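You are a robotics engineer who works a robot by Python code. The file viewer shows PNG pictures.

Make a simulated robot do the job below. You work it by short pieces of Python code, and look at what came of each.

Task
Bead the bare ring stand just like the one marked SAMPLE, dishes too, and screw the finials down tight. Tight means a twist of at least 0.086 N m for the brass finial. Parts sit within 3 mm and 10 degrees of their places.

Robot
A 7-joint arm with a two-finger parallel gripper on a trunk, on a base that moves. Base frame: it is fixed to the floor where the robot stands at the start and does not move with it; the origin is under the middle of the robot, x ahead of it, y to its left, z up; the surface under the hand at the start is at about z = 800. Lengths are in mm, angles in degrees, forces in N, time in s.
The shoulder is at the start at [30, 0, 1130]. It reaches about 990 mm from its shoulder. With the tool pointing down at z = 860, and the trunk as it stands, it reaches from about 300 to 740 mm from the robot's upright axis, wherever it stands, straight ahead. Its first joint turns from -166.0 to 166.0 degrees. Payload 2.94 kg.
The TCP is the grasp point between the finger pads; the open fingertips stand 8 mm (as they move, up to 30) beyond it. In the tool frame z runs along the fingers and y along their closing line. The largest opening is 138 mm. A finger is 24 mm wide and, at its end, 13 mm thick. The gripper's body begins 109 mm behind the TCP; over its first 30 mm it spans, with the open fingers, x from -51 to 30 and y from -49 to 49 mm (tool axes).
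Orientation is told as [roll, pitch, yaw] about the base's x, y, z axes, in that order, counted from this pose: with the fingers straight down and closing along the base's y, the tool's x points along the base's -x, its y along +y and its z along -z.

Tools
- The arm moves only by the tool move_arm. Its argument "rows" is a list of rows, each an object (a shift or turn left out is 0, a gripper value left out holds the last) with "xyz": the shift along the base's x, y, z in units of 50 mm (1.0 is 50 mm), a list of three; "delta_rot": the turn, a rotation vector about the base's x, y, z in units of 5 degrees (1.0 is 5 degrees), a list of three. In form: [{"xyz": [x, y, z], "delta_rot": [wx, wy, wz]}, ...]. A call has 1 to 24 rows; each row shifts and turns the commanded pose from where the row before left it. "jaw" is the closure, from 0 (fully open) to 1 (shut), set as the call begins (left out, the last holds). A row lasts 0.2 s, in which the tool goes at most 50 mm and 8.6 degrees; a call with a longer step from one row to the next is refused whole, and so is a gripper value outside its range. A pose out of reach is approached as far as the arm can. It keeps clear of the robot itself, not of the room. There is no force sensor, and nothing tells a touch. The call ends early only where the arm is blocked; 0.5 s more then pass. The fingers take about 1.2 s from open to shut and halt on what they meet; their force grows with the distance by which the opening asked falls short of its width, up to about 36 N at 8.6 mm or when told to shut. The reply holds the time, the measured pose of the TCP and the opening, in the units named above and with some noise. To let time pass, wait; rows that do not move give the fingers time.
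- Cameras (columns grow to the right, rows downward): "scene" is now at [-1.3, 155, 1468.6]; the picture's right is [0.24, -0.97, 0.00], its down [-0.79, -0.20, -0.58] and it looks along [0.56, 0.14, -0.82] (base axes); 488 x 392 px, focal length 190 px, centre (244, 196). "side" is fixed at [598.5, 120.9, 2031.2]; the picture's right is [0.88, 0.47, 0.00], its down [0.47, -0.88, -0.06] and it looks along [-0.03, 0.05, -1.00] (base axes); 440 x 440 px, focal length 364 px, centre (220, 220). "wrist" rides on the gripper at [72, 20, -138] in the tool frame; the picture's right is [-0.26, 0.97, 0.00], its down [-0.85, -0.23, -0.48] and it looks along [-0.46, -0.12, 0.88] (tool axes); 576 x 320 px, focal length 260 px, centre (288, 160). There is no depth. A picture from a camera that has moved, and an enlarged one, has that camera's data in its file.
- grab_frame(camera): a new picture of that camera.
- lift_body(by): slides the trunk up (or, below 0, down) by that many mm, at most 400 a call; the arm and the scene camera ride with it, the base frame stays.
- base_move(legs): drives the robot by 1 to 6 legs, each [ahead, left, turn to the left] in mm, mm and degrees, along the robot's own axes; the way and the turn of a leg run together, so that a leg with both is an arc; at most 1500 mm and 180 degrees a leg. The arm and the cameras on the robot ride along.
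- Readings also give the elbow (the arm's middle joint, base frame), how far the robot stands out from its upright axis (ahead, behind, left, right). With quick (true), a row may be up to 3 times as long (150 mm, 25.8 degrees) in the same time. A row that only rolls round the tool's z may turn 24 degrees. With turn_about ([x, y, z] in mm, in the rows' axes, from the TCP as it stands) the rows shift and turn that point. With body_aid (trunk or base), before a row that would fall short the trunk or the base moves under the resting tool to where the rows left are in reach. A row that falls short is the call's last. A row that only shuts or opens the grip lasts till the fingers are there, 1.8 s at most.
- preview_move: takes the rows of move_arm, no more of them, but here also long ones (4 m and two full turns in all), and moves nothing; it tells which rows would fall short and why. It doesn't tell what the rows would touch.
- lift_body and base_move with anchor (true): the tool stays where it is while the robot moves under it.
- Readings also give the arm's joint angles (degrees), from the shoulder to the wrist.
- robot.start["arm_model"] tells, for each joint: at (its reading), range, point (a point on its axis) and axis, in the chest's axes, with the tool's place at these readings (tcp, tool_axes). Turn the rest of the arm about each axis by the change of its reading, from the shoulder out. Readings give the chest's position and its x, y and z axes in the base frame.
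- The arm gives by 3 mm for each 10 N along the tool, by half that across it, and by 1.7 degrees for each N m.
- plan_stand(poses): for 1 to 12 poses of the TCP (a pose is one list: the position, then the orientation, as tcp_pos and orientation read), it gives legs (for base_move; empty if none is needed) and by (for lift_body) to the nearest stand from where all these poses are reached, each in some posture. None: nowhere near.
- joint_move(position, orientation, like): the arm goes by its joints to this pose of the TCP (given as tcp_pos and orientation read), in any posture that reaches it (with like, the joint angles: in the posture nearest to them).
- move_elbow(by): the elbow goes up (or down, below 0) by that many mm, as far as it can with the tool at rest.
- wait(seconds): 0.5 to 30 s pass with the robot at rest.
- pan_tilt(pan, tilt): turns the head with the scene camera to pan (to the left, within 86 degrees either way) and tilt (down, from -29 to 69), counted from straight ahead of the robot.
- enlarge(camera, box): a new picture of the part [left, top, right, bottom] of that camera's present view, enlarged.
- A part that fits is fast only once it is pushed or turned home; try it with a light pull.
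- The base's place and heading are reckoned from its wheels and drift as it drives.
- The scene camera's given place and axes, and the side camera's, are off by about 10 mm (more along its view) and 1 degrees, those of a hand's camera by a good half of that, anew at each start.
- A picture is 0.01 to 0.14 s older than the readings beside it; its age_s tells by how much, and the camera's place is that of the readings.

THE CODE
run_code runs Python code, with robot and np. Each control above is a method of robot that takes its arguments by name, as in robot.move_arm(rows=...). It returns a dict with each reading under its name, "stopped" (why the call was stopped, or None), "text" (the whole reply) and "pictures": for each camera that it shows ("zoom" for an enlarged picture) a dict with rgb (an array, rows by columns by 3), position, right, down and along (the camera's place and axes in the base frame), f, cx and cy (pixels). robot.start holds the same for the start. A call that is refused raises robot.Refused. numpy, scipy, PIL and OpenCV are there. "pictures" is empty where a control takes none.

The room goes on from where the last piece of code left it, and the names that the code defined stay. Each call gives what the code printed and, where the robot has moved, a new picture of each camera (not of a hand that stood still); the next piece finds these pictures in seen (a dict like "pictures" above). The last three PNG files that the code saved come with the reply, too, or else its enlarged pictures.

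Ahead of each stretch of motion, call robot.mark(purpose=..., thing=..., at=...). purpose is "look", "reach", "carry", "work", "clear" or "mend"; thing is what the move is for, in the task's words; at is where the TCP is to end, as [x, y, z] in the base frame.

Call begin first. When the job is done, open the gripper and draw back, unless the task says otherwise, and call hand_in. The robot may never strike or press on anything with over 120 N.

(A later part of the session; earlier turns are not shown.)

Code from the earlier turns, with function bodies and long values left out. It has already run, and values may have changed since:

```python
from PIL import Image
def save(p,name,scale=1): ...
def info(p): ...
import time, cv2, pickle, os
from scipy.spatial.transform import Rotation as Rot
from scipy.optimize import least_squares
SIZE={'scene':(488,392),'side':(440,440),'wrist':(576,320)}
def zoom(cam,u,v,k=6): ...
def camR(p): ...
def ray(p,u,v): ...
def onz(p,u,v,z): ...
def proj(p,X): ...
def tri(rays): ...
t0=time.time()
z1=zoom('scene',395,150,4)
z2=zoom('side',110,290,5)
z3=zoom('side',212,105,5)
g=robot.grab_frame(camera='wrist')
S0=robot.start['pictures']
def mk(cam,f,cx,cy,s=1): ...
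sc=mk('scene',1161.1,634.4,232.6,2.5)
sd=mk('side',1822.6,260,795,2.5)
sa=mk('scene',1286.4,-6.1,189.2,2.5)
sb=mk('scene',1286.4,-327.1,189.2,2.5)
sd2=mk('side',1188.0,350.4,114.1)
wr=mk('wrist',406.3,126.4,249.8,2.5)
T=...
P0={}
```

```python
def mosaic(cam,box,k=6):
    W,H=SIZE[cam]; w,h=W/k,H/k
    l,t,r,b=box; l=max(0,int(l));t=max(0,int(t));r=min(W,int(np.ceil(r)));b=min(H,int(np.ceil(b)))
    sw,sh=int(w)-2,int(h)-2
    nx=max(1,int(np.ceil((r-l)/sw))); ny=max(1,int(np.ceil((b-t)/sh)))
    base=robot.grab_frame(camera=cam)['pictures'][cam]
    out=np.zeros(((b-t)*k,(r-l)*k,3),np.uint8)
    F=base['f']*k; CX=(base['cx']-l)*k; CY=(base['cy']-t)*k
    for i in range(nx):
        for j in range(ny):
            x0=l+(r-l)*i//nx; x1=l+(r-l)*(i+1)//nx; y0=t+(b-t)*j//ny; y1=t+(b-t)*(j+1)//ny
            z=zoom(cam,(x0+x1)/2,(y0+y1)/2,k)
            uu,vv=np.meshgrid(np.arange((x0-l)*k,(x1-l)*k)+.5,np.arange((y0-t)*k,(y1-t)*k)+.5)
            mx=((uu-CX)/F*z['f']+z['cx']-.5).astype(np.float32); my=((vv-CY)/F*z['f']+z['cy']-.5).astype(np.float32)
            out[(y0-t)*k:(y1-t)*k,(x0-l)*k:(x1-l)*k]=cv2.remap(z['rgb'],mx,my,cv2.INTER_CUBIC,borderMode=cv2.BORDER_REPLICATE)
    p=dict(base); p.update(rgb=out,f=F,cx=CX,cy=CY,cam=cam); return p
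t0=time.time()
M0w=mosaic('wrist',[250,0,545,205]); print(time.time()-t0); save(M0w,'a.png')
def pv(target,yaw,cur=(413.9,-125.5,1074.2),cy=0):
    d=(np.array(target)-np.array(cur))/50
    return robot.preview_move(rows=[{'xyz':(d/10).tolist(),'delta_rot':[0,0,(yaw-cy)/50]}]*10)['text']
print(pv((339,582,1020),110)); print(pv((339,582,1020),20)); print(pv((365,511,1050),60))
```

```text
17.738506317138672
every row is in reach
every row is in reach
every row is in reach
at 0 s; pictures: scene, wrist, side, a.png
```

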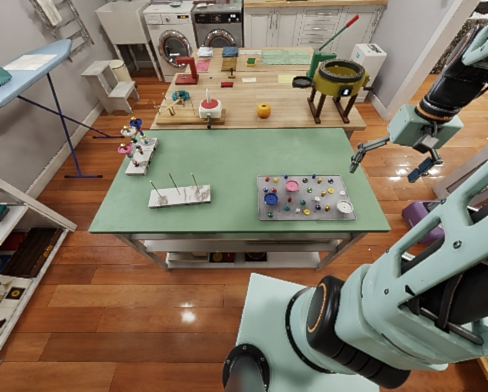

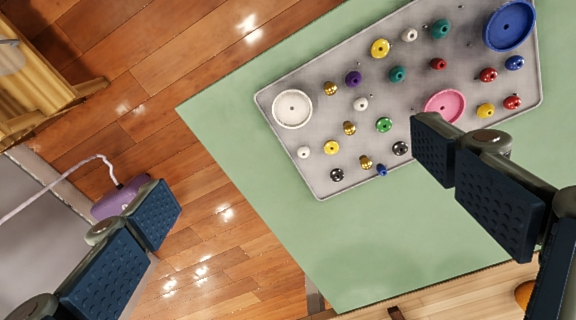

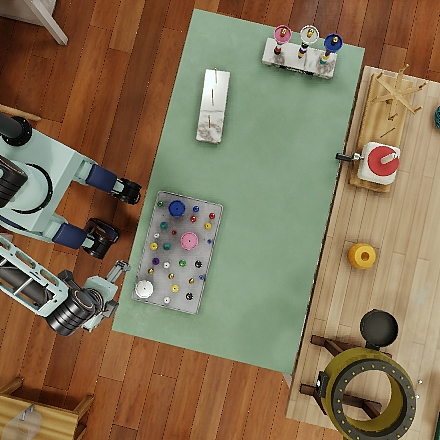

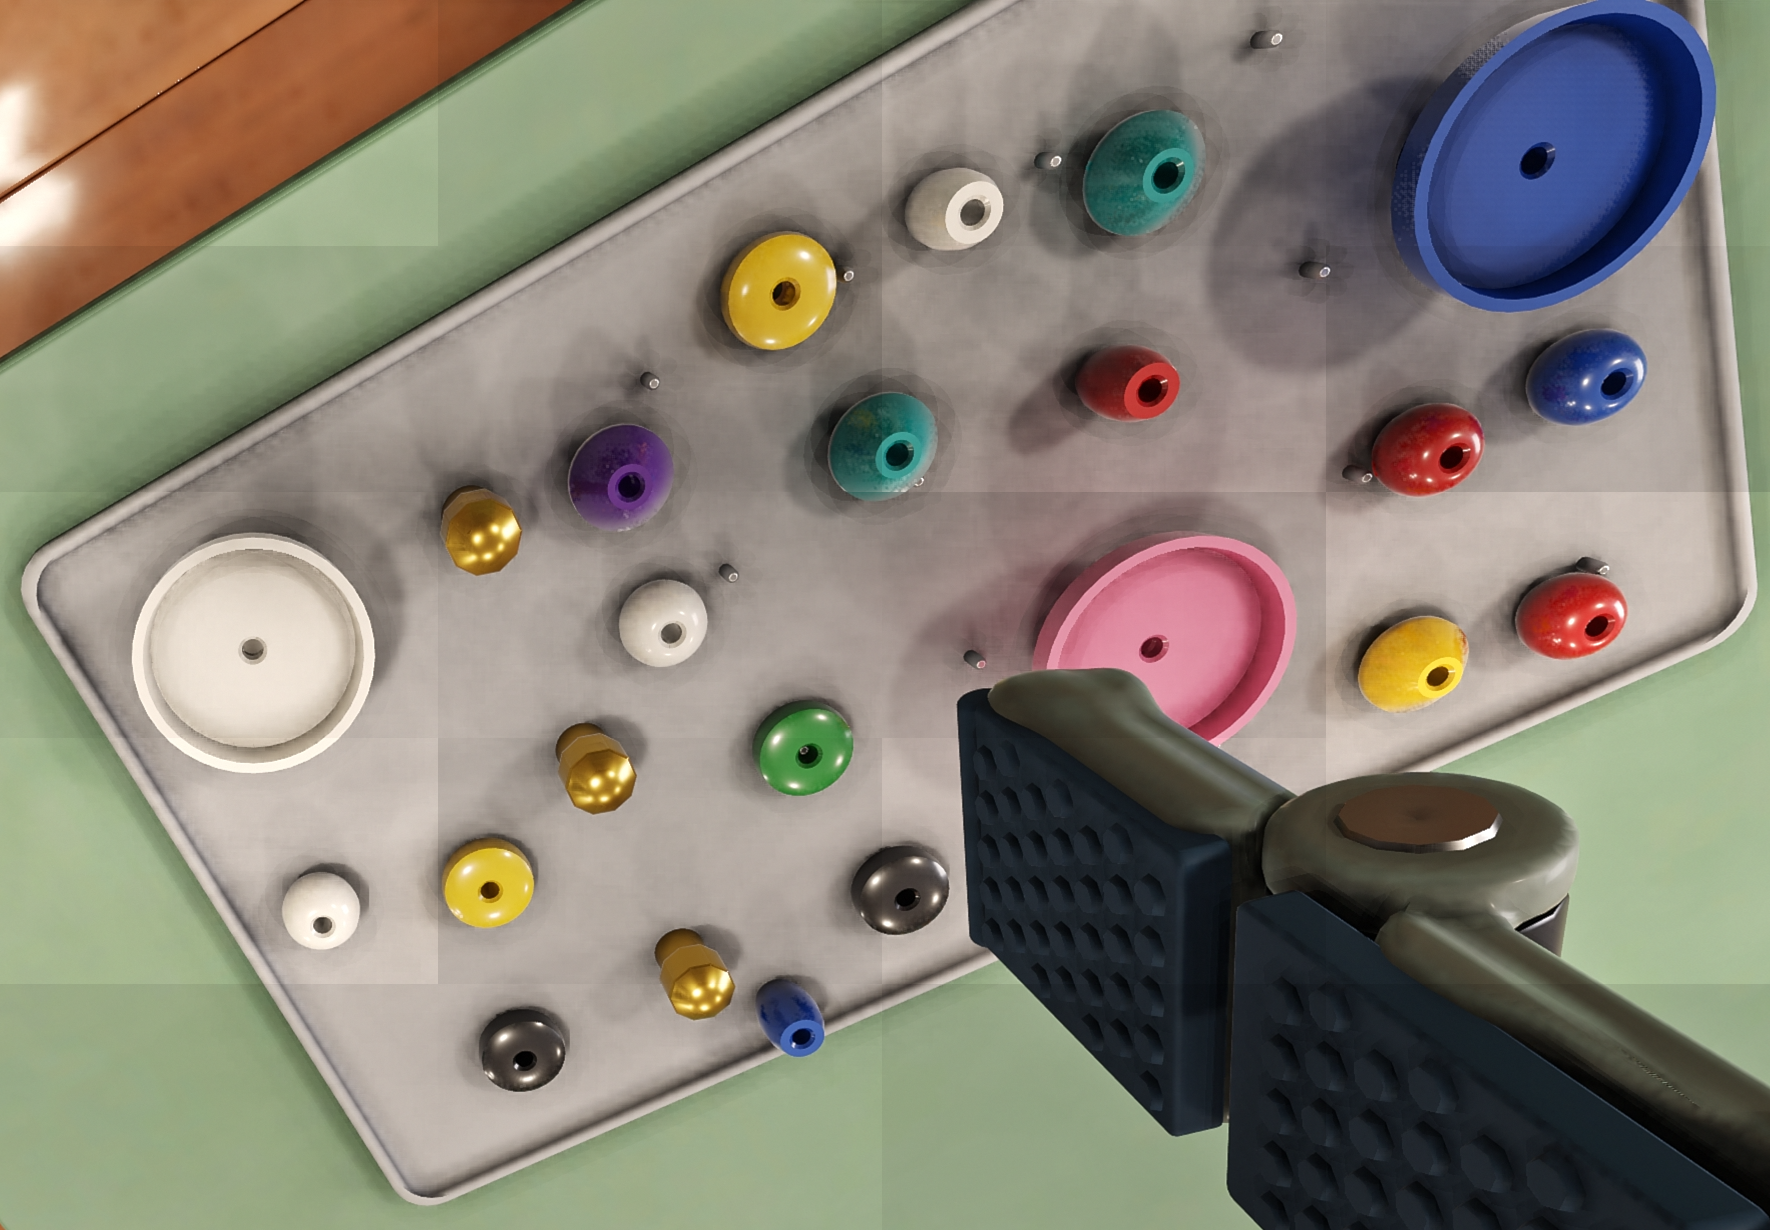

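```python
W0={'white':(254,650),'white2':(322,925),'ydisc2':(490,890),'black2':(524,1060),'boval2':(802,1036),'black1':(906,898),'gdisc':(808,754),'white1':(672,632),'purple':(629,486),'ydisc1':(786,294),'woval':(974,213),'teal1':(1167,175),'teal2':(899,455),'roval':(1152,390),'pink':(1154,648),'ybic':(1438,677),'red1':(1598,626),'red2':(1453,457),'bround':(1616,383),'blue':(1538,161)}
# observations: (view id, point name, normalised x, y, sigma in rad)
VIEWS={}; OBS=[]
def addview(vid,p,cam): VIEWS[vid]=dict(cam=cam,pos=np.array(p['position'],float),R=Rot.from_matrix(camR(p)).as_matrix())
def addobs(vid,p,n,uv,sig):
    global OBS
    OBS=[o for o in OBS if not(o[0]==vid and o[1]==n)]
    OBS.append((vid,n,(uv[0]-p['cx'])/p['f'],(uv[1]-p['cy'])/p['f'],sig/p['f']))
addview('s0',S0['scene'],'scene');addview('d0',S0['side'],'side');addview('w0',S0['wrist'],'wrist')
for n,(a,b,c) in T.items():
    if n.startswith('fin'): continue
    addobs('s0',a[0],n,a[1:],2.0); addobs('d0',sd2,n,(b[0]+.5,b[1]+.5),1.0)
    if n in W0: addobs('w0',M0w,n,W0[n],1.5)
for n,a,b in [('tA',(155,348),(598,88)),('tB',(446,237),(553,344)),('tC',(798,238),(510,678)),('bA',(319,596),(602,274)),('bB',(613,568),(563,555)),('bC',(906,540),(524,839))]:
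    addobs('s0',sc,n,a,2.5); addobs('d0',sd,n,b,2.5); P0[n]=tri([ray(sc,*a),ray(sd,*b)])[0]
PTS={n:P0[n].copy() for n in P0}
CAL={c:np.zeros(6) for c in ('scene','side','wrist')}
VD={}
SAMEZ=[['red1','red2','bround','white1','white2','green'],['black1','black2','gdisc','ydisc1','ydisc2'],['teal1','teal2','purple','ybic'],['boval1','boval2','roval','woval'],['pink','blue','white'],['bA','bB','bC']]
VERT=[('tA','bA'),('tB','bB'),('tC','bC')]
SIGV=(0.35,np.radians(0.08))
def truepose(v,cal,vd=None):
    R=v['R']@Rot.from_rotvec(cal[3:]).as_matrix(); pos=v['pos']+v['R']@cal[:3]
    if vd is not None: R=Rot.from_rotvec(vd[3:]).as_matrix()@R; pos=pos+vd[:3]
    return pos,R
def BA(verbose=True,extra=None):
    from scipy.sparse import lil_matrix
    cnt={}
    for o in OBS: cnt[o[1]]=cnt.get(o[1],0)+1
    names=sorted(cnt); vids=sorted({o[0] for o in OBS}); cams=list(CAL)
    ni={n:i for i,n in enumerate(names)}; vi={v:i for i,v in enumerate(vids)}
    sca=np.array([1,1,1,1e-3,1e-3,1e-3])
    x0=np.concatenate([np.concatenate([CAL[c]/sca for c in cams]),np.concatenate([VD.get(v,np.zeros(6))/sca for v in vids]),np.concatenate([PTS[n] for n in names])])
    ov=np.array([vi[o[0]] for o in OBS]); op=np.array([ni[o[1]] for o in OBS]); ou=np.array([o[2:4] for o in OBS]); os_=np.array([o[4] for o in OBS])
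    vc=np.array([cams.index(VIEWS[v]['cam']) for v in vids]); VR=np.array([VIEWS[v]['R'] for v in vids]); VP=np.array([VIEWS[v]['pos'] for v in vids])
    pri=np.array([[8,8,14]+[np.radians(.8)]*3,[8,8,14]+[np.radians(.8)]*3,[4,4,7]+[np.radians(.5)]*3])
    X0=np.array([PTS[n] for n in names])
    def unpack(x): return x[:18].reshape(3,6)*sca,x[18:18+6*len(vids)].reshape(-1,6)*sca,x[18+6*len(vids):].reshape(-1,3)
    def res(x,parts=False):
        c,d,X=unpack(x)
        R=Rot.from_rotvec(d[:,3:]).as_matrix()@VR@Rot.from_rotvec(c[vc,3:]).as_matrix(); P=VP+np.einsum('vij,vj->vi',VR,c[vc,:3])+d[:,:3]
        q=np.einsum('oi,oij->oj',X[op]-P[ov],R[ov]); e=(q[:,:2]/q[:,2:]-ou)/os_[:,None]
        if parts: return e
        e=e/(1+(e**2).sum(1,keepdims=True)/9)**.25
        r=[e.ravel(),(c/pri).ravel(),(d/np.array([SIGV[0]]*3+[SIGV[1]]*3)).ravel(),((X-X0)/200).ravel()]
        for g in SAMEZ:
            ii=[ni[n] for n in g if n in ni]
            if len(ii)>1: r.append((X[ii,2]-X[ii,2].mean())/0.1)
        for a,b in VERT:
            if a in ni and b in ni: r.append((X[ni[a],:2]-X[ni[b],:2])/0.1)
        return np.concatenate(r)
    s=least_squares(res,x0,method='lm')
    c,d,X=unpack(s.x)
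    for i,k in enumerate(cams): CAL[k]=c[i]
    for v in vids: VD[v]=d[vi[v]]
    for n in names: PTS[n]=X[ni[n]]
    cov=np.linalg.inv(s.jac.T@s.jac); sdv=np.sqrt(np.diag(cov)); cs,ds,Xs=unpack(sdv)
    e=res(s.x,True); en=np.linalg.norm(e,axis=1)
    if verbose:
        print('rms',np.sqrt((e**2).mean()),'worst',[(OBS[i][0],OBS[i][1],round(en[i],1)) for i in np.argsort(-en)[:4]])
        for i,k in enumerate(cams): print(k,c[i,:3],np.degrees(c[i,3:]),'+-',cs[i,:3],np.degrees(cs[i,3:]))
    return {n:Xs[ni[n]] for n in names}
sg=BA()
for n in sg: print(n,PTS[n],sg[n])
```

```text
rms 0.32824480512855575 worst [('d0', 'ybic', np.float64(1.2)), ('d0', 'black2', np.float64(1.1)), ('s0', 'ybic', np.float64(1.0)), ('d0', 'blue', np.float64(0.9))]
scene [  7.73  -3.3  -10.7 ] [-0.8  -0.51  0.55] +- [5.04 4.55 6.44] [0.22 0.27 0.31]
side [-2.44 -0.16 -8.01] [-0.01  0.    0.29] +- [ 5.9   5.29 10.28] [0.23 0.22 0.37]
wrist [ 2.04 -1.41  3.97] [-0.2   0.29  0.12] +- [3.54 3.44 5.86] [0.27 0.27 0.33]
bA [336.06 587.36 845.61] [5.56 8.53 8.52]
bB [362.71 514.43 845.61] [5.28 7.65 8.52]
bC [389.49 441.23 845.61] [5.07 6.82 8.52]
black1 [567.22  23.78 839.74] [5.37 3.95 8.5 ]
black2 [590.18 -82.67 839.75] [5.6  4.11 8.5 ]
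blue [421.87 152.32 855.47] [4.48 4.2  8.33]
boval1 [565.28 106.87 851.05] [5.39 4.21 8.37]
boval2 [595.3   -9.87 851.06] [5.6  3.99 8.37]
bround [475.27 180.73 846.91] [4.81 4.48 8.44]
gdisc [519.43   2.39 839.74] [4.96 3.82 8.5 ]
green [362.97 141.29 846.92] [4.28 4.09 8.44]
pink [506.66  78.29 855.46] [4.89 3.94 8.33]
purple [439.57 -33.23 848.14] [4.43 3.68 8.4 ]
red1 [533.12 184.74 846.91] [5.22 4.61 8.44]
red2 [482.61 147.42 846.92] [4.81 4.25 8.44]
roval [448.35  79.29 851.07] [4.52 3.85 8.37]
tA [336.06 587.37 949.72] [5.56 8.53 7.52]
tB [362.71 514.43 978.82] [5.28 7.65 7.21]
tC [389.48 441.23 968.1 ] [5.06 6.82 7.29]
teal1 [406.11  83.54 848.13] [4.33 3.81 8.4 ]
teal2 [448.77  26.11 848.14] [4.49 3.7  8.4 ]
white [ 451.45 -124.5   855.46] [4.54 4.02 8.33]
white1 [476.35 -28.01 846.91] [4.65 3.73 8.44]
white2 [ 530.28 -126.58  846.91] [5.11 4.17 8.44]
woval [402.29  43.49 851.04] [4.28 3.67 8.37]
ybic [535.64 148.24 848.12] [5.18 4.38 8.4 ]
ydisc1 [409.68   7.39 839.74] [4.3  3.64 8.5 ]
ydisc2 [535.63 -82.   839.74] [5.11 3.98 8.5 ]
at 0 s; pictures: none, as the robot has not moved
```

```python
def corr(p,cam,vid=None):
    v=dict(pos=np.array(p['position'],float),R=Rot.from_matrix(camR(p)).as_matrix())
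    pos,R=truepose(v,CAL[cam],VD.get(vid)); q=dict(p); q.update(position=pos,right=R[:,0],down=R[:,1],along=R[:,2]); return q
csa=corr(sa,'scene','s0'); csb=corr(sb,'scene','s0'); cw=corr(M0w,'wrist','w0'); csd=corr(sd2,'side','d0')
pegs_s=[(340,222),(539,378),(562,548),(380,733),(581,733),(781,732),(982,729),(698,219),(879,214),(722,378),(909,375),(941,546),(1137,545),(1181,730)]
for a,b in [((581,733),(1276,39)),((781,732),(1055,161)),((982,729),(849,275)),((1181,730),(653,382)),((1137,545),(733,576)),((909,375),(980,664)),((539,378),(1367,477))]:
    print(tri([ray(csa,*a),ray(cw,*b)]))
ztray=PTS['black1'][2]-11
PEG=np.array([onz(csa,*a,ztray+6) for a in pegs_s]); print(PEG)
for n,a,b,c in [('fin1',(448,248),(257,314),(680,952)),('fin2',(510,468),(190,298),(582,748)),('fin3',(578,712),(124,282),(473,512))]:
    print(n,onz(csb,*a,ztray),onz(cw,*c,ztray)); PTS[n]=onz(cw,*c,ztray)+[0,0,30]
# sizes
def dia(p,n,a,b,z): return np.linalg.norm(onz(p,*a,z)-onz(p,*b,z))
print('white dish',dia(cw,0,(132,655),(375,650),ztray+34),'round',dia(cw,0,(282,910),(360,910),ztray+9),'disc',dia(cw,0,(445,885),(534,885),ztray+6),'fin',dia(cw,0,(566,780),(636,780),ztray+24),'bic',dia(cw,0,(569,478),(672,475),ztray+10),'oval',dia(cw,0,(955,167),(955,250),ztray+11))
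# fingers in the tool frame
def toolR(o): return Rot.from_euler('xyz',o,degrees=True).as_matrix()@np.diag([-1.,1,-1])
def totool(X,r): return (np.array(X)-np.array(r['tcp_pos']))@toolR(r['orientation'])
for uv in [(958,692),(970,942),(1178,850),(1172,1135)]:
    o,d=ray(cw,*uv); ot=totool(o,robot.start); dt=d@toolR(robot.start['orientation']); print(ot,ot+dt*(69-ot[1])/dt[1])
```

```text
(array([387.98, 111.54, 835.17]), [np.float64(0.1540146006186591), np.float64(0.1540146006186957)])
(array([399.17,  67.01, 834.9 ]), [np.float64(0.1466283291085295), np.float64(0.14662832910860094)])
(array([410.24,  22.46, 835.59]), [np.float64(0.05559925844602142), np.float64(0.055599258445998494)])
(array([421.45, -22.03, 834.33]), [np.float64(0.03042309127345702), np.float64(0.030423091273482732)])
(array([470.57,  -9.73, 834.9 ]), [np.float64(0.20749000757908242), np.float64(0.2074900075789759)])
(array([508.93,  47.07, 834.63]), [np.float64(0.2248305058300631), np.float64(0.22483050583007408)])
(array([486.01, 135.87, 835.74]), [np.float64(0.3389090365818003), np.float64(0.33890903658174304)])
[[523.85 192.61 834.74]
 [486.38 135.71 834.74]
 [437.64 122.96 834.74]
 [377.25 156.29 834.74]
 [388.09 111.43 834.74]
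 [399.13  66.91 834.74]
 [410.73  22.27 834.74]
 [546.09 103.6  834.74]
 [558.48  58.77 834.74]
 [496.91  91.76 834.74]
 [508.58  47.   834.74]
 [459.31  35.35 834.74]
 [470.48  -9.87 834.74]
 [421.15 -21.94 834.74]]
fin1 [574.42 -35.34 828.74] [574.24 -34.15 828.74]
fin2 [507.78 -51.78 828.74] [507.46 -50.88 828.74]
fin3 [440.83 -68.12 828.74] [440.79 -66.63 828.74]
white dish 55.48496626279335 round 20.789047077686313 disc 23.735764373643715 fin 17.170663652101982 bic 23.803741431670517 oval 16.421913533613548
[  70.84   22.82 -135.3 ] [ 15.91  69.   -14.96]
[  70.84   22.82 -135.3 ] [ -7.67  69.   -14.89]
[  70.84   22.82 -135.3 ] [ 17.    69.   -47.82]
[  70.84   22.82 -135.3 ] [ -5.    69.   -47.85]
at 0 s; pictures: none, as the robot has not moved
```

```python
ML=mosaic('wrist',[60,165,200,300]); save(ML,'a.png'); print(info(ML))
z1=zoom('scene',357,163,6); save(z1,'b.png',2); print(info(z1))
z2=zoom('scene',425,168,6); save(z2,'c.png',2); print(info(z2))
```

```text
Traceback (most recent call last):
  File "code9", line 2, in <module>
    ML=mosaic('wrist',[60,165,200,300]); save(ML,'a.png'); print(info(ML))
                                                                 ~~~~^^^^
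  File "code1", line 9, in info
    def info(p): return {k:(np.round(v,4).tolist() if k!='rgb' else v.shape) for k,v in p.items()}
                            ~~~~~~~~^^^^^
numpy._core._exceptions._UFuncNoLoopError: ufunc 'multiply' did not contain a loop with signature matching types (dtype('<U5'), dtype('float64')) -> None
at 0 s; pictures: a.png
```

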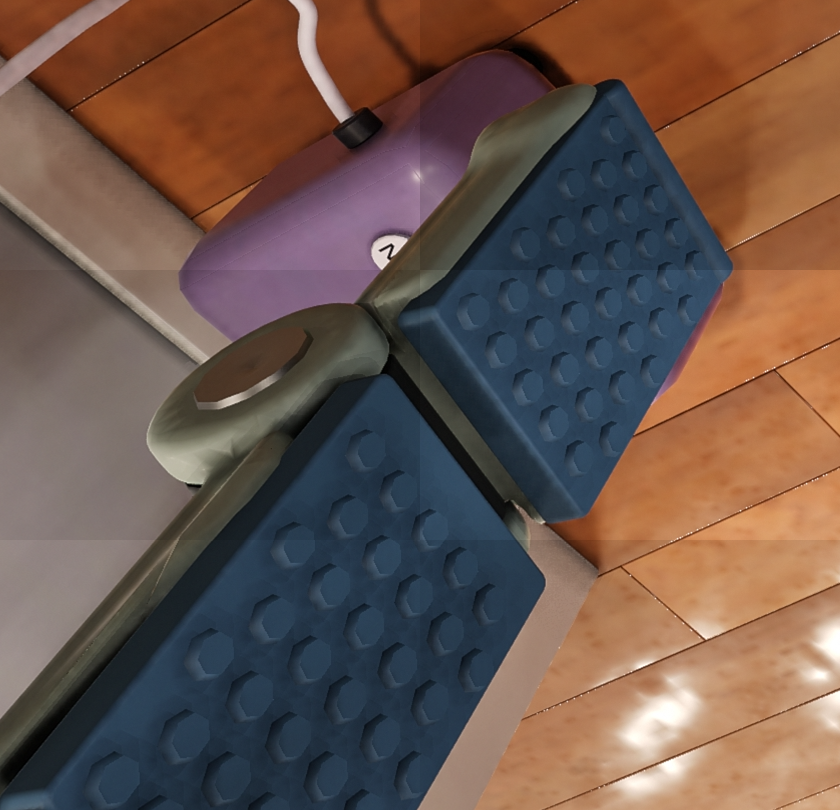

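```python
def info(p): return {k:(np.round(v,4).tolist() if k!='rgb' else v.shape) for k,v in p.items() if k!='cam'}
cl=corr(ML,'wrist','w0')
def tray_(p,uv,r):
    o,d=ray(p,*uv); return totool(o,r),d@toolR(r['orientation'])
for uv in [(621,80),(734,266),(432,312),(584,517)]:
    ot,dt=tray_(cl,uv,robot.start); print(ot+dt*(-69-ot[1])/dt[1], dt/dt[2])
for uv in [(958,694),(970,942),(1178,850),(1172,1135)]:
    ot,dt=tray_(cw,uv,robot.start); print(ot+dt*(69-ot[1])/dt[1], dt/dt[2])
z1=zoom('scene',357,163,6); save(z1,'b.png',2); print(info(z1))
z2=zoom('scene',425,168,6); save(z2,'c.png',2); print(info(z2))
```

```text
[ 10.3  -69.    -5.89] [-0.47 -0.71  1.  ]
[-14.02 -69.    -5.46] [-0.65 -0.71  1.  ]
[ 10.95 -69.   -40.53] [-0.63 -0.97  1.  ]
[-12.84 -69.   -40.16] [-0.88 -0.97  1.  ]
[ 15.73  69.   -14.94] [-0.46  0.38  1.  ]
[ -7.67  69.   -14.89] [-0.65  0.38  1.  ]
[ 17.    69.   -47.82] [-0.62  0.53  1.  ]
[ -5.    69.   -47.85] [-0.87  0.53  1.  ]
{'position': [-1.3, 155.0, 1468.6], 'right': [0.245, -0.9695, 0.0], 'down': [-0.7903, -0.1997, -0.5793], 'along': [0.5617, 0.1419, -0.8151], 'f': 1140.9, 'cx': -433.3, 'cy': 393.8, 'age_s': 0.025, 'rgb': (392, 488, 3)}
{'position': [-1.3, 155.0, 1468.6], 'right': [0.245, -0.9695, 0.0], 'down': [-0.7903, -0.1997, -0.5793], 'along': [0.5617, 0.1419, -0.8151], 'f': 1140.9, 'cx': -840.9, 'cy': 363.8, 'age_s': 0.025, 'rgb': (392, 488, 3)}
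at 0 s; pictures: b.png, c.png
```

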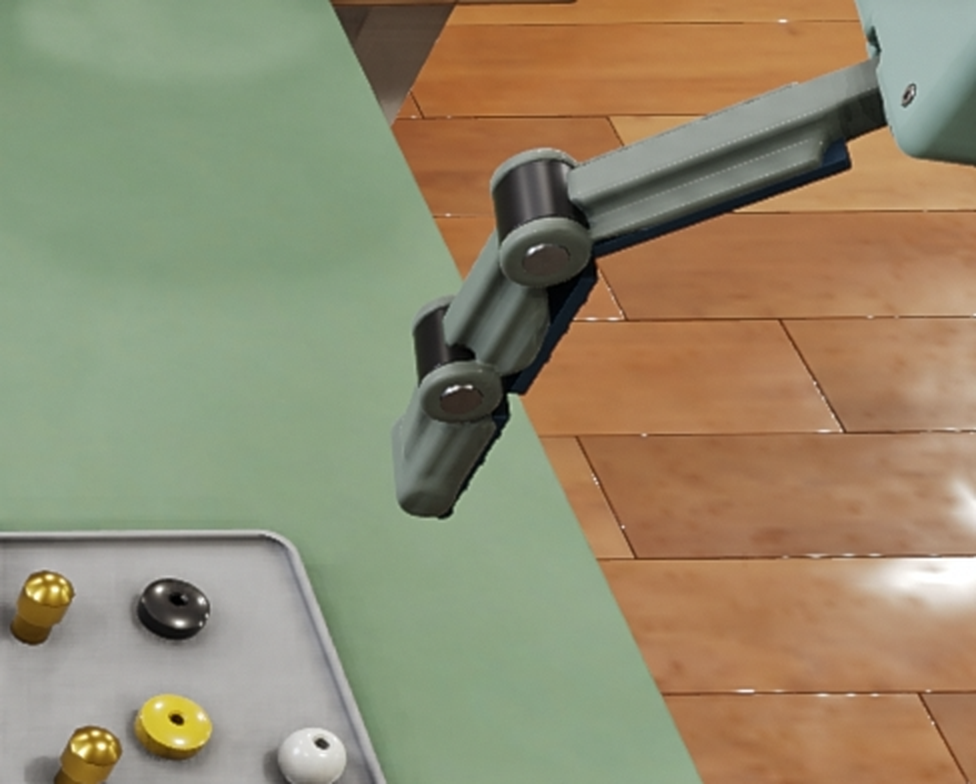

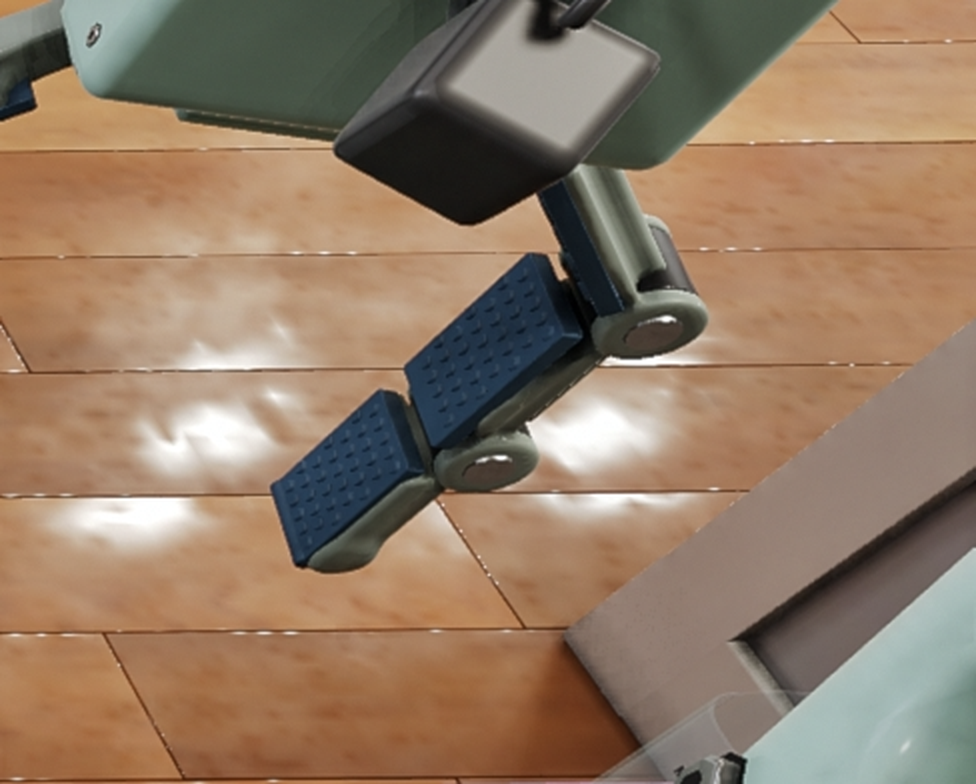

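```python
KIND={}
for g,k in zip(SAMEZ[:5],['round','disc','bic','oval','dish']):
    for n in g: KIND[n]=k
for n in ('fin1','fin2','fin3'): KIND[n]='fin'
DIA={'round':20.8,'disc':24.,'bic':24.,'oval':16.4,'dish':56.,'fin':17.5}
HGT={'round':18.2,'disc':11.,'bic':19.4,'oval':22.3,'dish':26.7,'fin':30.}
LEFT=set(KIND)
# tray rim (inner) from the scene picture
TRC=np.array([onz(csa,218,130,ztray+5),onz(csb,805,122,ztray+5),onz(csb,1080,865,ztray+5),onz(csa,250,868,ztray+5)]); print(TRC)
def rectdist(q,x0,x1,y0,y1):
    dx=np.maximum(np.maximum(x0-q[...,0],q[...,0]-x1),0); dy=np.maximum(np.maximum(y0-q[...,1],q[...,1]-y1),0); return np.hypot(dx,dy)
def clearance(n,yaw,op,left=None,pegs=True):
    left=LEFT if left is None else left
    c,s=np.cos(np.radians(yaw)),np.sin(np.radians(yaw)); Rm=np.array([[c,-s],[s,c]])
    best=(99,None); w=DIA[KIND[n]]
    def d(X,hx,th):
        q=(np.array(X)[...,:2]-PTS[n][:2])@Rm; q=np.abs(q); return rectdist(q,-hx,hx,w/2-2,op/2+th)
    for m in left:
        if m==n: continue
        big=KIND[m] in('dish','fin')
        v=d(PTS[m],15 if big else 12.5,20 if big else 15)-DIA[KIND[m]]/2
        if v<best[0]: best=(float(v),m)
    if pegs:
        v=(d(PEG,12,13)-1.6).min()
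        if v<best[0]: best=(float(v),'peg')
        rim=np.concatenate([np.linspace(TRC[i],TRC[(i+1)%4],200) for i in range(4)])
        v=(d(rim,12,13)-1.5).min()
        if v<best[0]: best=(float(v),'rim')
    return best
ys=list(range(-75,106,15)); print(' '*8,ys)
for n in ['teal1','teal2','white1','white2','ydisc1','ydisc2','boval1','boval2','red1','red2','purple','black1','black2','green','woval']:
    print(n.ljust(8),[round(clearance(n,y,DIA[KIND[n]]+10)[0]) for y in ys]); print(' '*8,[round(clearance(n,y,DIA[KIND[n]]+10,pegs=False)[0]) for y in ys])
```

```text
[[ 547.82  229.46  833.74]
 [ 634.48 -123.06  833.74]
 [ 423.02 -174.78  833.74]
 [ 336.58  178.54  833.74]]
         [-75, -60, -45, -30, -15, 0, 15, 30, 45, 60, 75, 90, 105]
teal1    [0, -2, -2, -2, -2, -2, -2, 1, 1, 0, 2, 2, 0]
         [0, 4, 4, -2, -1, 0, -2, 3, 6, 0, 2, 2, 0]
teal2    [-2, -2, -3, -2, -2, -1, 2, 6, 7, 4, 1, -3, -2]
         [-1, -1, -3, 1, 8, 13, 11, 12, 7, 9, 4, -3, -1]
white1   [-6, -8, -2, 1, -2, -2, -2, -8, -6, -6, -8, -6, -6]
         [-6, -8, -2, 5, 6, 7, 0, -8, -6, -6, -8, -6, -6]
white2   [7, 0, -2, -2, -2, -2, -2, -2, -2, -2, -2, 1, 7]
         [13, 11, 4, 0, 2, 2, 0, 3, 11, 13, 13, 15, 13]
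ydisc1   [-1, -2, -3, -2, -4, -4, -3, -5, -1, -1, -2, -3, -1]
         [-1, -1, -3, 1, -4, -4, -3, -5, 0, 4, 4, -3, -1]
ydisc2   [9, 9, 5, 0, 2, 2, -5, -5, -4, -6, -1, 7, 9]
         [9, 9, 5, 0, 2, 2, -5, -5, -4, -6, -1, 7, 9]
boval1   [-2, -2, -2, -2, -2, -2, -2, -2, -2, -2, -2, -2, -2]
         [3, 4, 1, 2, 8, 10, 8, 10, 10, 8, 4, 1, 3]
boval2   [-6, -9, -9, -9, -9, -3, -2, -2, -2, -2, -2, -2, -6]
         [-6, -9, -9, -9, -9, -3, 1, 3, 3, 1, 3, 1, -6]
red1     [-2, -2, -2, -4, -8, -6, -6, -8, -2, -2, -2, -2, -2]
         [11, 8, 3, -4, -8, -6, -6, -8, 0, 6, 10, 13, 11]
red2     [-5, -3, 1, -1, -7, -7, -7, -8, -5, -5, -3, -3, -5]
         [-5, -3, 4, 0, -7, -7, -7, -8, -5, -5, -3, -3, -5]
purple   [-6, -8, -1, -6, -9, -9, -9, -8, -2, -2, -7, -6, -6]
         [-6, -8, -1, -6, -9, -9, -9, -8, -1, 0, -7, -6, -6]
black1   [-1, -2, -2, -1, 4, 3, 2, 3, 3, -1, -2, -2, -1]
         [8, 8, 6, 9, 10, 7, 2, 3, 3, 1, 5, 6, 8]
black2   [2, 0, 0, 3, 5, 3, 5, 4, 3, 2, 0, 0, 2]
         [9, 9, 15, 14, 5, 3, 5, 4, 3, 9, 9, 11, 9]
green    [-4, -6, -4, -2, -2, -2, 3, -2, -2, -2, -6, -4, -4]
         [-4, -6, -4, 3, 11, 16, 17, 14, 6, -2, -6, -4, -4]
woval    [4, 2, 1, -3, -6, -4, -3, -5, -4, 1, 2, 2, 4]
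         [8, 8, 1, -3, -6, -4, -3, -5, -4, 3, 8, 7, 8]
at 0 s; pictures: none, as the robot has not moved
```

```python
def mirtri(pr,uvr,pl,uvl,r,cy=20.5):
    o1,d1=tray_(pr,uvr,r); o2,d2=tray_(pl,uvl,r); o1=o1.copy();o2=o2.copy(); o1[1]=cy;o2[1]=-cy; d2=d2*[1,-1,1]
    return tri([(o1,d1),(o2,d2)])
for nm,a,b in [('tip+x',(958,694),(621,80)),('tip-x',(970,942),(734,266)),('pad top+x',(1178,850),(432,312)),('pad top back',(1228,838),(400,315)),('pad tip back',(988,689),(597,84)),('bump',(1125,673),(484,130)),('knuckle centre',(1420,818),(253,367)),('knuckle outer',(1578,830),(148,432)),('pad2 low',(1238,905),(387,375))]:
    print(nm,mirtri(cw,a,cl,b,robot.start))
z1=zoom('scene',300,195,6)
Ms=mosaic('scene',[252,168,362,226]); Md=mosaic('side',[125,185,230,320]); save(Md,'a.png',1.5)
```

```text
tip+x (array([12.28, 69.12, -8.78]), [np.float64(0.5713644926441144), np.float64(0.5713644926441105)])
tip-x (array([-11.96,  69.16,  -8.46]), [np.float64(0.08387130626311856), np.float64(0.08387130626312113)])
pad top+x (array([ 12.19,  70.29, -41.27]), [np.float64(0.6599560977097535), np.float64(0.6599560977097481)])
pad top back (array([ 11.64,  74.13, -40.04]), [np.float64(0.5185591241539381), np.float64(0.5185591241539597)])
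pad tip back (array([12.3 , 71.53, -8.86]), [np.float64(0.38573311127434823), np.float64(0.38573311127435195)])
bump (array([ 13.28,  79.93, -14.56]), [np.float64(0.5044601411286793), np.float64(0.5044601411286834)])
knuckle centre (array([ 12.76,  83.29, -44.55]), [np.float64(0.43131540577705374), np.float64(0.43131540577705424)])
knuckle outer (array([ 11.99,  89.76, -48.74]), [np.float64(0.49167696087298757), np.float64(0.49167696087297946)])
pad2 low (array([ 11.51,  70.56, -47.73]), [np.float64(0.4178809087654506), np.float64(0.4178809087654728)])
at 0 s; pictures: a.png
```

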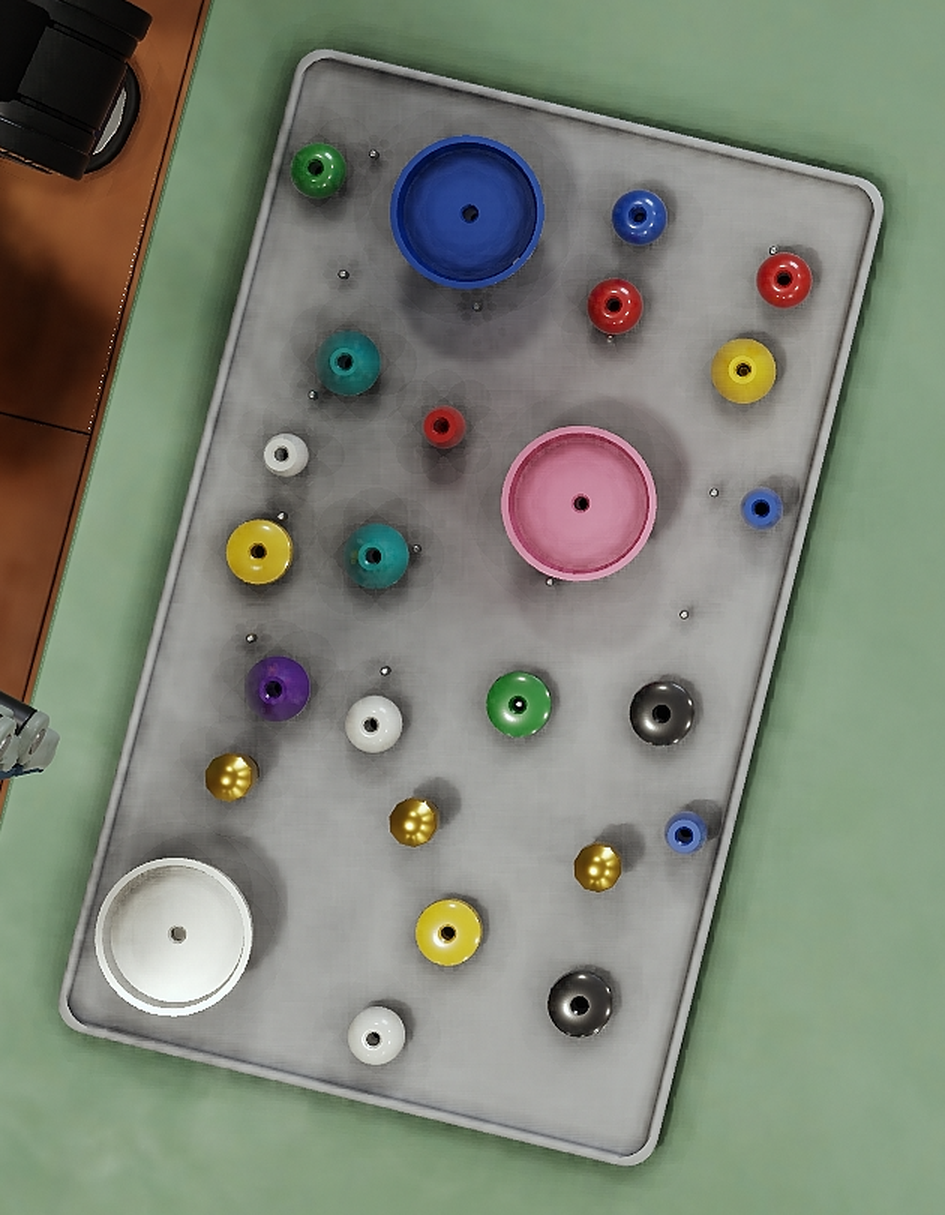

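```python
def clearance(n,yaw,op,dx=0,dy=0,left=None,pegs=True):
    left=LEFT if left is None else left
    c,s=np.cos(np.radians(yaw)),np.sin(np.radians(yaw)); Rm=np.array([[c,-s],[s,c]])
    best=(99,None); w=DIA[KIND[n]]
    def d(X,th):
        q=(np.array(X)[...,:2]-PTS[n][:2])@Rm-[dx,dy]; q=np.abs(q); return rectdist(q,-12.3,12.3,w/2-1,op/2+th)
    for m in left:
        if m==n: continue
        v=d(PTS[m],17 if KIND[m]=='dish' else 13)-DIA[KIND[m]]/2
        if v<best[0]: best=(float(v),m)
    if pegs:
        v=(d(PEG,12)-1.6).min()
        if v<best[0]: best=(float(v),'peg')
        rim=np.concatenate([np.linspace(TRC[i],TRC[(i+1)%4],200) for i in range(4)])
        v=(d(rim,12)-1.5).min()
        if v<best[0]: best=(float(v),'rim')
    return best
def options(n,left=None,pegs=None,dxs=(0,-3,3,-5,5),gap=7):
    if pegs is None: pegs=KIND[n]!='oval'
    out=[]
    for dx in dxs:
        cs=[(clearance(n,y,DIA[KIND[n]]+gap,dx,0,left,pegs),y) for y in range(-70,110,3)]
        v=np.array([c[0][0] for c in cs])
        for i in range(len(v)):
            if v[i]>=v[i-1] and v[i]>=v[(i+1)%len(v)] and v[i]>-1: out.append((round(float(v[i]),1),cs[i][1],dx,cs[i][0][1]))
    return sorted(out,reverse=True)
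order=['teal2','white2','ydisc2','boval1','red1','boval2','ydisc1','purple','white1','black1','green','black2','red2','woval','teal1']
left=set(LEFT)
for n in order:
    o=options(n,left); print(n,[x for x in o if x[2]==0][:3],'|',o[:3]); left.discard(n)
```

```text
teal2 [(9.5, 41, 0, 'peg')] | [(9.5, 41, 0, 'peg'), (9.3, 41, 5, 'peg'), (9.3, 41, 3, 'peg')]
white2 [(7.4, 104, 0, 'rim')] | [(12.4, 104, 5, 'rim'), (10.4, 104, 3, 'rim'), (9.8, -70, -5, 'rim')]
ydisc2 [(19.9, -37, 0, 'black2'), (13.4, 98, 0, 'black2'), (4.7, 41, 0, 'fin2')] | [(21.5, -22, 5, 'black2'), (21.2, -28, 3, 'black2'), (19.9, -37, 0, 'black2')]
boval1 [(14.2, 35, 0, 'ybic'), (13.6, -10, 0, 'pink'), (11.4, 65, 0, 'ybic')] | [(18.5, -10, 5, 'pink'), (16.5, -10, 3, 'pink'), (14.2, 35, 5, 'ybic')]
red1 [] | [(0.7, -28, -5, 'rim'), (-0.9, -31, -3, 'rim')]
boval2 [(7.1, 41, 0, 'black1'), (6.2, 80, 0, 'black1'), (4.3, 11, 0, 'fin1')] | [(8.2, 8, 5, 'black1'), (7.1, 41, 5, 'black1'), (7.1, 41, 3, 'black1')]
ydisc1 [(1.3, 104, 0, 'rim'), (1.3, 53, 0, 'peg'), (-0.9, 77, 0, 'rim')] | [(2.9, 62, 5, 'woval'), (2.6, 59, 3, 'peg'), (1.3, 104, 5, 'rim')]
purple [(1.4, -40, 0, 'fin3')] | [(6.4, -40, -5, 'fin3'), (4.4, -40, -3, 'fin3'), (1.4, -40, 0, 'fin3')]
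white1 [(9.7, 107, 0, 'peg'), (1.2, 71, 0, 'fin2')] | [(10.1, -64, 3, 'peg'), (10.0, -55, 5, 'peg'), (9.7, 107, 0, 'peg')]
black1 [(7.0, 14, 0, 'peg'), (4.6, 41, 0, 'peg'), (4.6, -13, 0, 'peg')] | [(8.6, 44, -5, 'rim'), (7.0, 14, 5, 'peg'), (7.0, 14, 3, 'peg')]
green [(2.9, 14, 0, 'rim')] | [(2.9, 14, 0, 'rim'), (1.9, 23, 3, 'rim'), (1.5, 29, 5, 'rim')]
black2 [(13.8, 17, 0, 'fin1'), (4.3, 104, 0, 'rim')] | [(13.8, 17, 3, 'fin1'), (13.8, 17, 0, 'fin1'), (13.8, 17, -3, 'fin1')]
red2 [(3.6, -52, 0, 'peg'), (2.0, 86, 0, 'blue')] | [(5.1, -61, 5, 'blue'), (4.5, -58, 3, 'blue'), (3.6, -52, 0, 'peg')]
woval [(16.6, 86, 0, 'teal1'), (3.5, -4, 0, 'teal1')] | [(21.5, 86, -5, 'teal1'), (19.5, 86, -3, 'teal1'), (17.0, -70, 5, 'teal1')]
teal1 [(5.7, 83, 0, 'roval'), (3.5, 44, 0, 'peg')] | [(6.1, 59, -5, 'peg'), (5.7, 83, 5, 'roval'), (5.7, 83, 3, 'roval')]
at 0 s; pictures: none, as the robot has not moved
```

```python
CMD={'p':np.array([413.9,-125.4,1074.5]),'yaw':0.0}; LOG=[]
def jaw(w): return float(np.clip(1-w/138.,0,1))
def plan(wps,yaw=None,vmax=45.,acc=16.,rad=40.,yspan=(0,1),vend=None,wmax=8.2):
    P=[CMD['p']]+[np.array(w,float) for w in wps]
    pts=[P[0]]
    for i in range(1,len(P)-1):
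        a,b,c=P[i-1],P[i],P[i+1]; la,lc=np.linalg.norm(b-a),np.linalg.norm(c-b)
        r=rad[i-1] if isinstance(rad,(list,tuple)) else rad
        ra=min(r,la*(.5 if i>1 else .9)); rc=min(r,lc*(.5 if i<len(P)-2 else .9))
        p0=b+(a-b)/max(la,1e-9)*ra; p2=b+(c-b)/max(lc,1e-9)*rc
        pts+= [(1-t)**2*p0+2*t*(1-t)*b+t*t*p2 for t in np.linspace(0,1,15)]
    pts.append(P[-1]); pts=np.array(pts)
    s=np.concatenate([[0],np.cumsum(np.linalg.norm(np.diff(pts,axis=0),axis=1))]); L=s[-1]
    dy=0 if yaw is None else yaw-CMD['yaw']
    g=np.linspace(0,L,600); s0,s1=yspan[0]*L,yspan[1]*L
    v=np.minimum(vmax,np.minimum(np.sqrt(2*acc*g+4),np.sqrt(2*(vend or acc)*(L-g)+2)))
    if abs(dy)>1e-6:
        lim=wmax*(s1-s0)/abs(dy); v=np.where((g>=s0-1e-9)&(g<=s1+1e-9),np.minimum(v,lim),v)
    t=np.concatenate([[0],np.cumsum(np.diff(g)/(.5*(v[1:]+v[:-1])))]); n=max(1,int(np.ceil(t[-1])))
    ss=np.interp(np.linspace(0,t[-1],n+1),t,g)
    X=np.stack([np.interp(ss,s,pts[:,k]) for k in range(3)],1); Y=CMD['yaw']+dy*np.clip((ss-s0)/max(s1-s0,1e-9),0,1)
    return X,Y
def torows(X,Y): return [{'xyz':(d/50).tolist(),'delta_rot':[0,0,float(a)/5]} for d,a in zip(np.diff(X,axis=0),np.diff(Y))]
def report(r):
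    print('t',r['time'],'cmd',CMD['p'],round(CMD['yaw'],1),'err',np.array(r['tcp_pos'])-CMD['p'],'ori',r['orientation'],'w',r['width'],'j7',r['joint angles'][6],'stop',r['stopped'])
def run(rows,w=None,quiet=False):
    global LAST
    kw={} if w is None else {'jaw':jaw(w)}
    for i in range(0,len(rows),24):
        ch=rows[i:i+24]; r=robot.move_arm(rows=ch,**kw)
        CMD['p']=CMD['p']+50*np.sum([x.get('xyz',[0,0,0]) for x in ch],0); CMD['yaw']+=5*sum(x.get('delta_rot',[0,0,0])[2] for x in ch)
        LAST=r; LOG.append((CMD['p'].copy(),CMD['yaw'],{k:v for k,v in r.items() if k not in('pictures','text')}))
        if not quiet: report(r)
        if r['stopped']: print(r['text']); raise RuntimeError('stopped')
    return r
def go(wps,yaw=None,w=None,**k):
    X,Y=plan(wps,yaw,**k); return run(torows(X,Y),w)
b=PTS['teal2']
robot.mark(purpose='reach',thing='teal bead',at=[b[0],b[1],855.])
r=go([[b[0],b[1],990],[b[0],b[1],925]],41,w=31,rad=60,yspan=(0,.8))
print(r['text'])
M1=mosaic('wrist',[100,0,500,320],3); save(M1,'a.png')
```

```text
t 2.3 cmd [448.77  26.11 925.  ] 41.0 err [ 0.33  0.09 -0.1 ] ori [0.2, -0.1, 41.1] w 31.5 j7 -35.3 stop None
time: 2.3
tcp_pos: [449.1, 26.2, 924.9]
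orientation: [0.2, -0.1, 41.1]
width: 31.5
joint angles: [0.8, 23.1, 4.9, 118.0, -2.6, 38.9, -35.3]
elbow: [204.5, -0.9, 1445.4]
joints allow a turn about the tool's z of: [260.0, -190.0]
trunk travel left (down, up): [-350.0, 104.0]
robot x, y, heading: [-0.1, -0.5, 0.1]
stands out: [502.0, 283.0, 283.0, 283.0]
chest position: [-0.1, 0.0, 1129.6]
chest axes: [[1.0, 0.0, 0.0001], [0.0, 1.0, 0.0], [-0.0001, 0.0, 1.0]]
head pan, tilt: [14.2, 54.6]
at 2 s; pictures: scene, wrist, side, a.png
```

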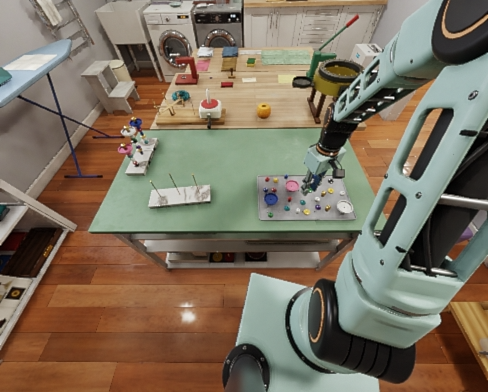

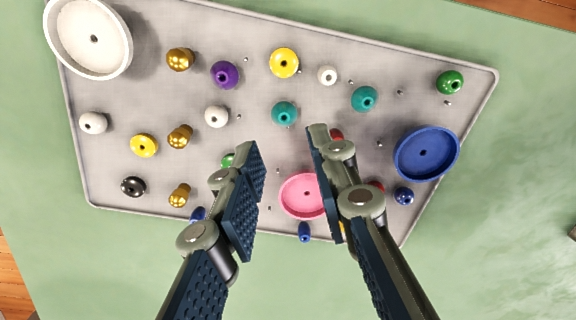

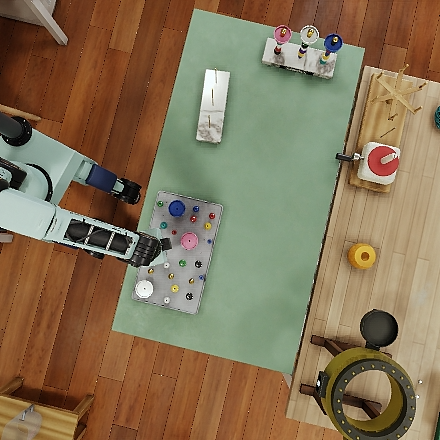

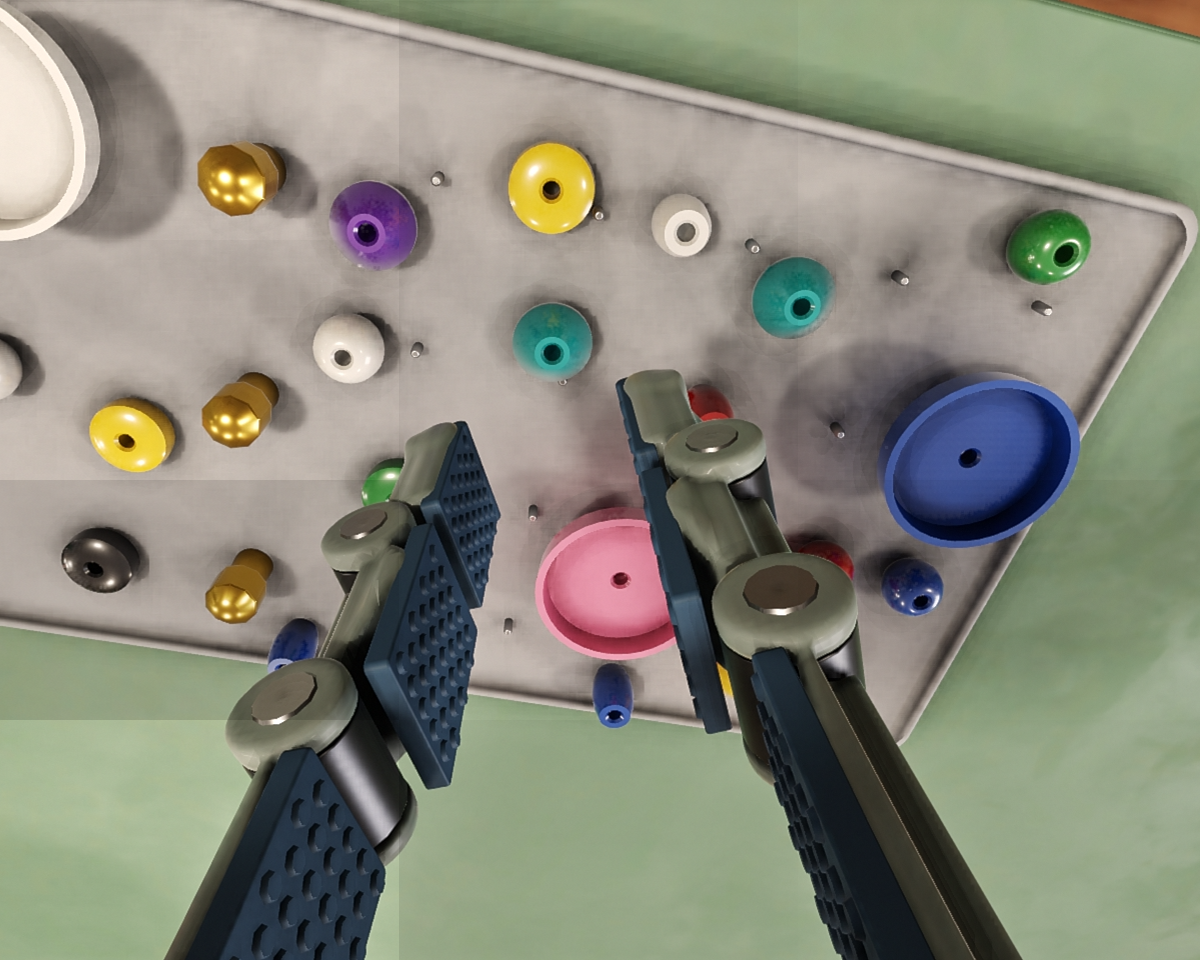

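```python
from scipy.ndimage import map_coordinates, gaussian_filter
M1=mosaic('wrist',[60,20,480,260],6)
addview('w1',M1,'wrist'); RD={'w0':robot.start,'w1':LAST}
def rectify(p,X,half=8,res=0.08):
    g=np.arange(-half,half+1e-6,res); xx,yy=np.meshgrid(g,-g)
    uv=proj(p,np.stack([X[0]+xx,X[1]+yy,np.full_like(xx,X[2])],-1))-.5
    return cv2.remap(p['rgb'],uv[...,0].astype(np.float32),uv[...,1].astype(np.float32),cv2.INTER_CUBIC)
def sheet(ims,name,cols=7,labels=None):
    h=max(i.shape[0] for i in ims); w=max(i.shape[1] for i in ims); rows=-(-len(ims)//cols); cols=min(cols,len(ims))
    out=np.zeros((rows*h,cols*w,3),np.uint8)
    for k,i in enumerate(ims):
        i=np.ascontiguousarray(i)
        if labels: cv2.putText(i,labels[k],(3,14),0,.45,(255,255,255),1)
        out[k//cols*h:k//cols*h+i.shape[0],k%cols*w:k%cols*w+i.shape[1]]=i
    Image.fromarray(out).save(name)
vis1=['white','white2','ydisc2','black2','white1','purple','ydisc1','woval','teal1','teal2','green','blue','bround','pink','boval1']
c1=corr(M1,'wrist')
sheet([rectify(c1,PTS[n],9,0.07) for n in vis1],'a.png',5,vis1)
```

```text
at 2 s; pictures: a.png
```

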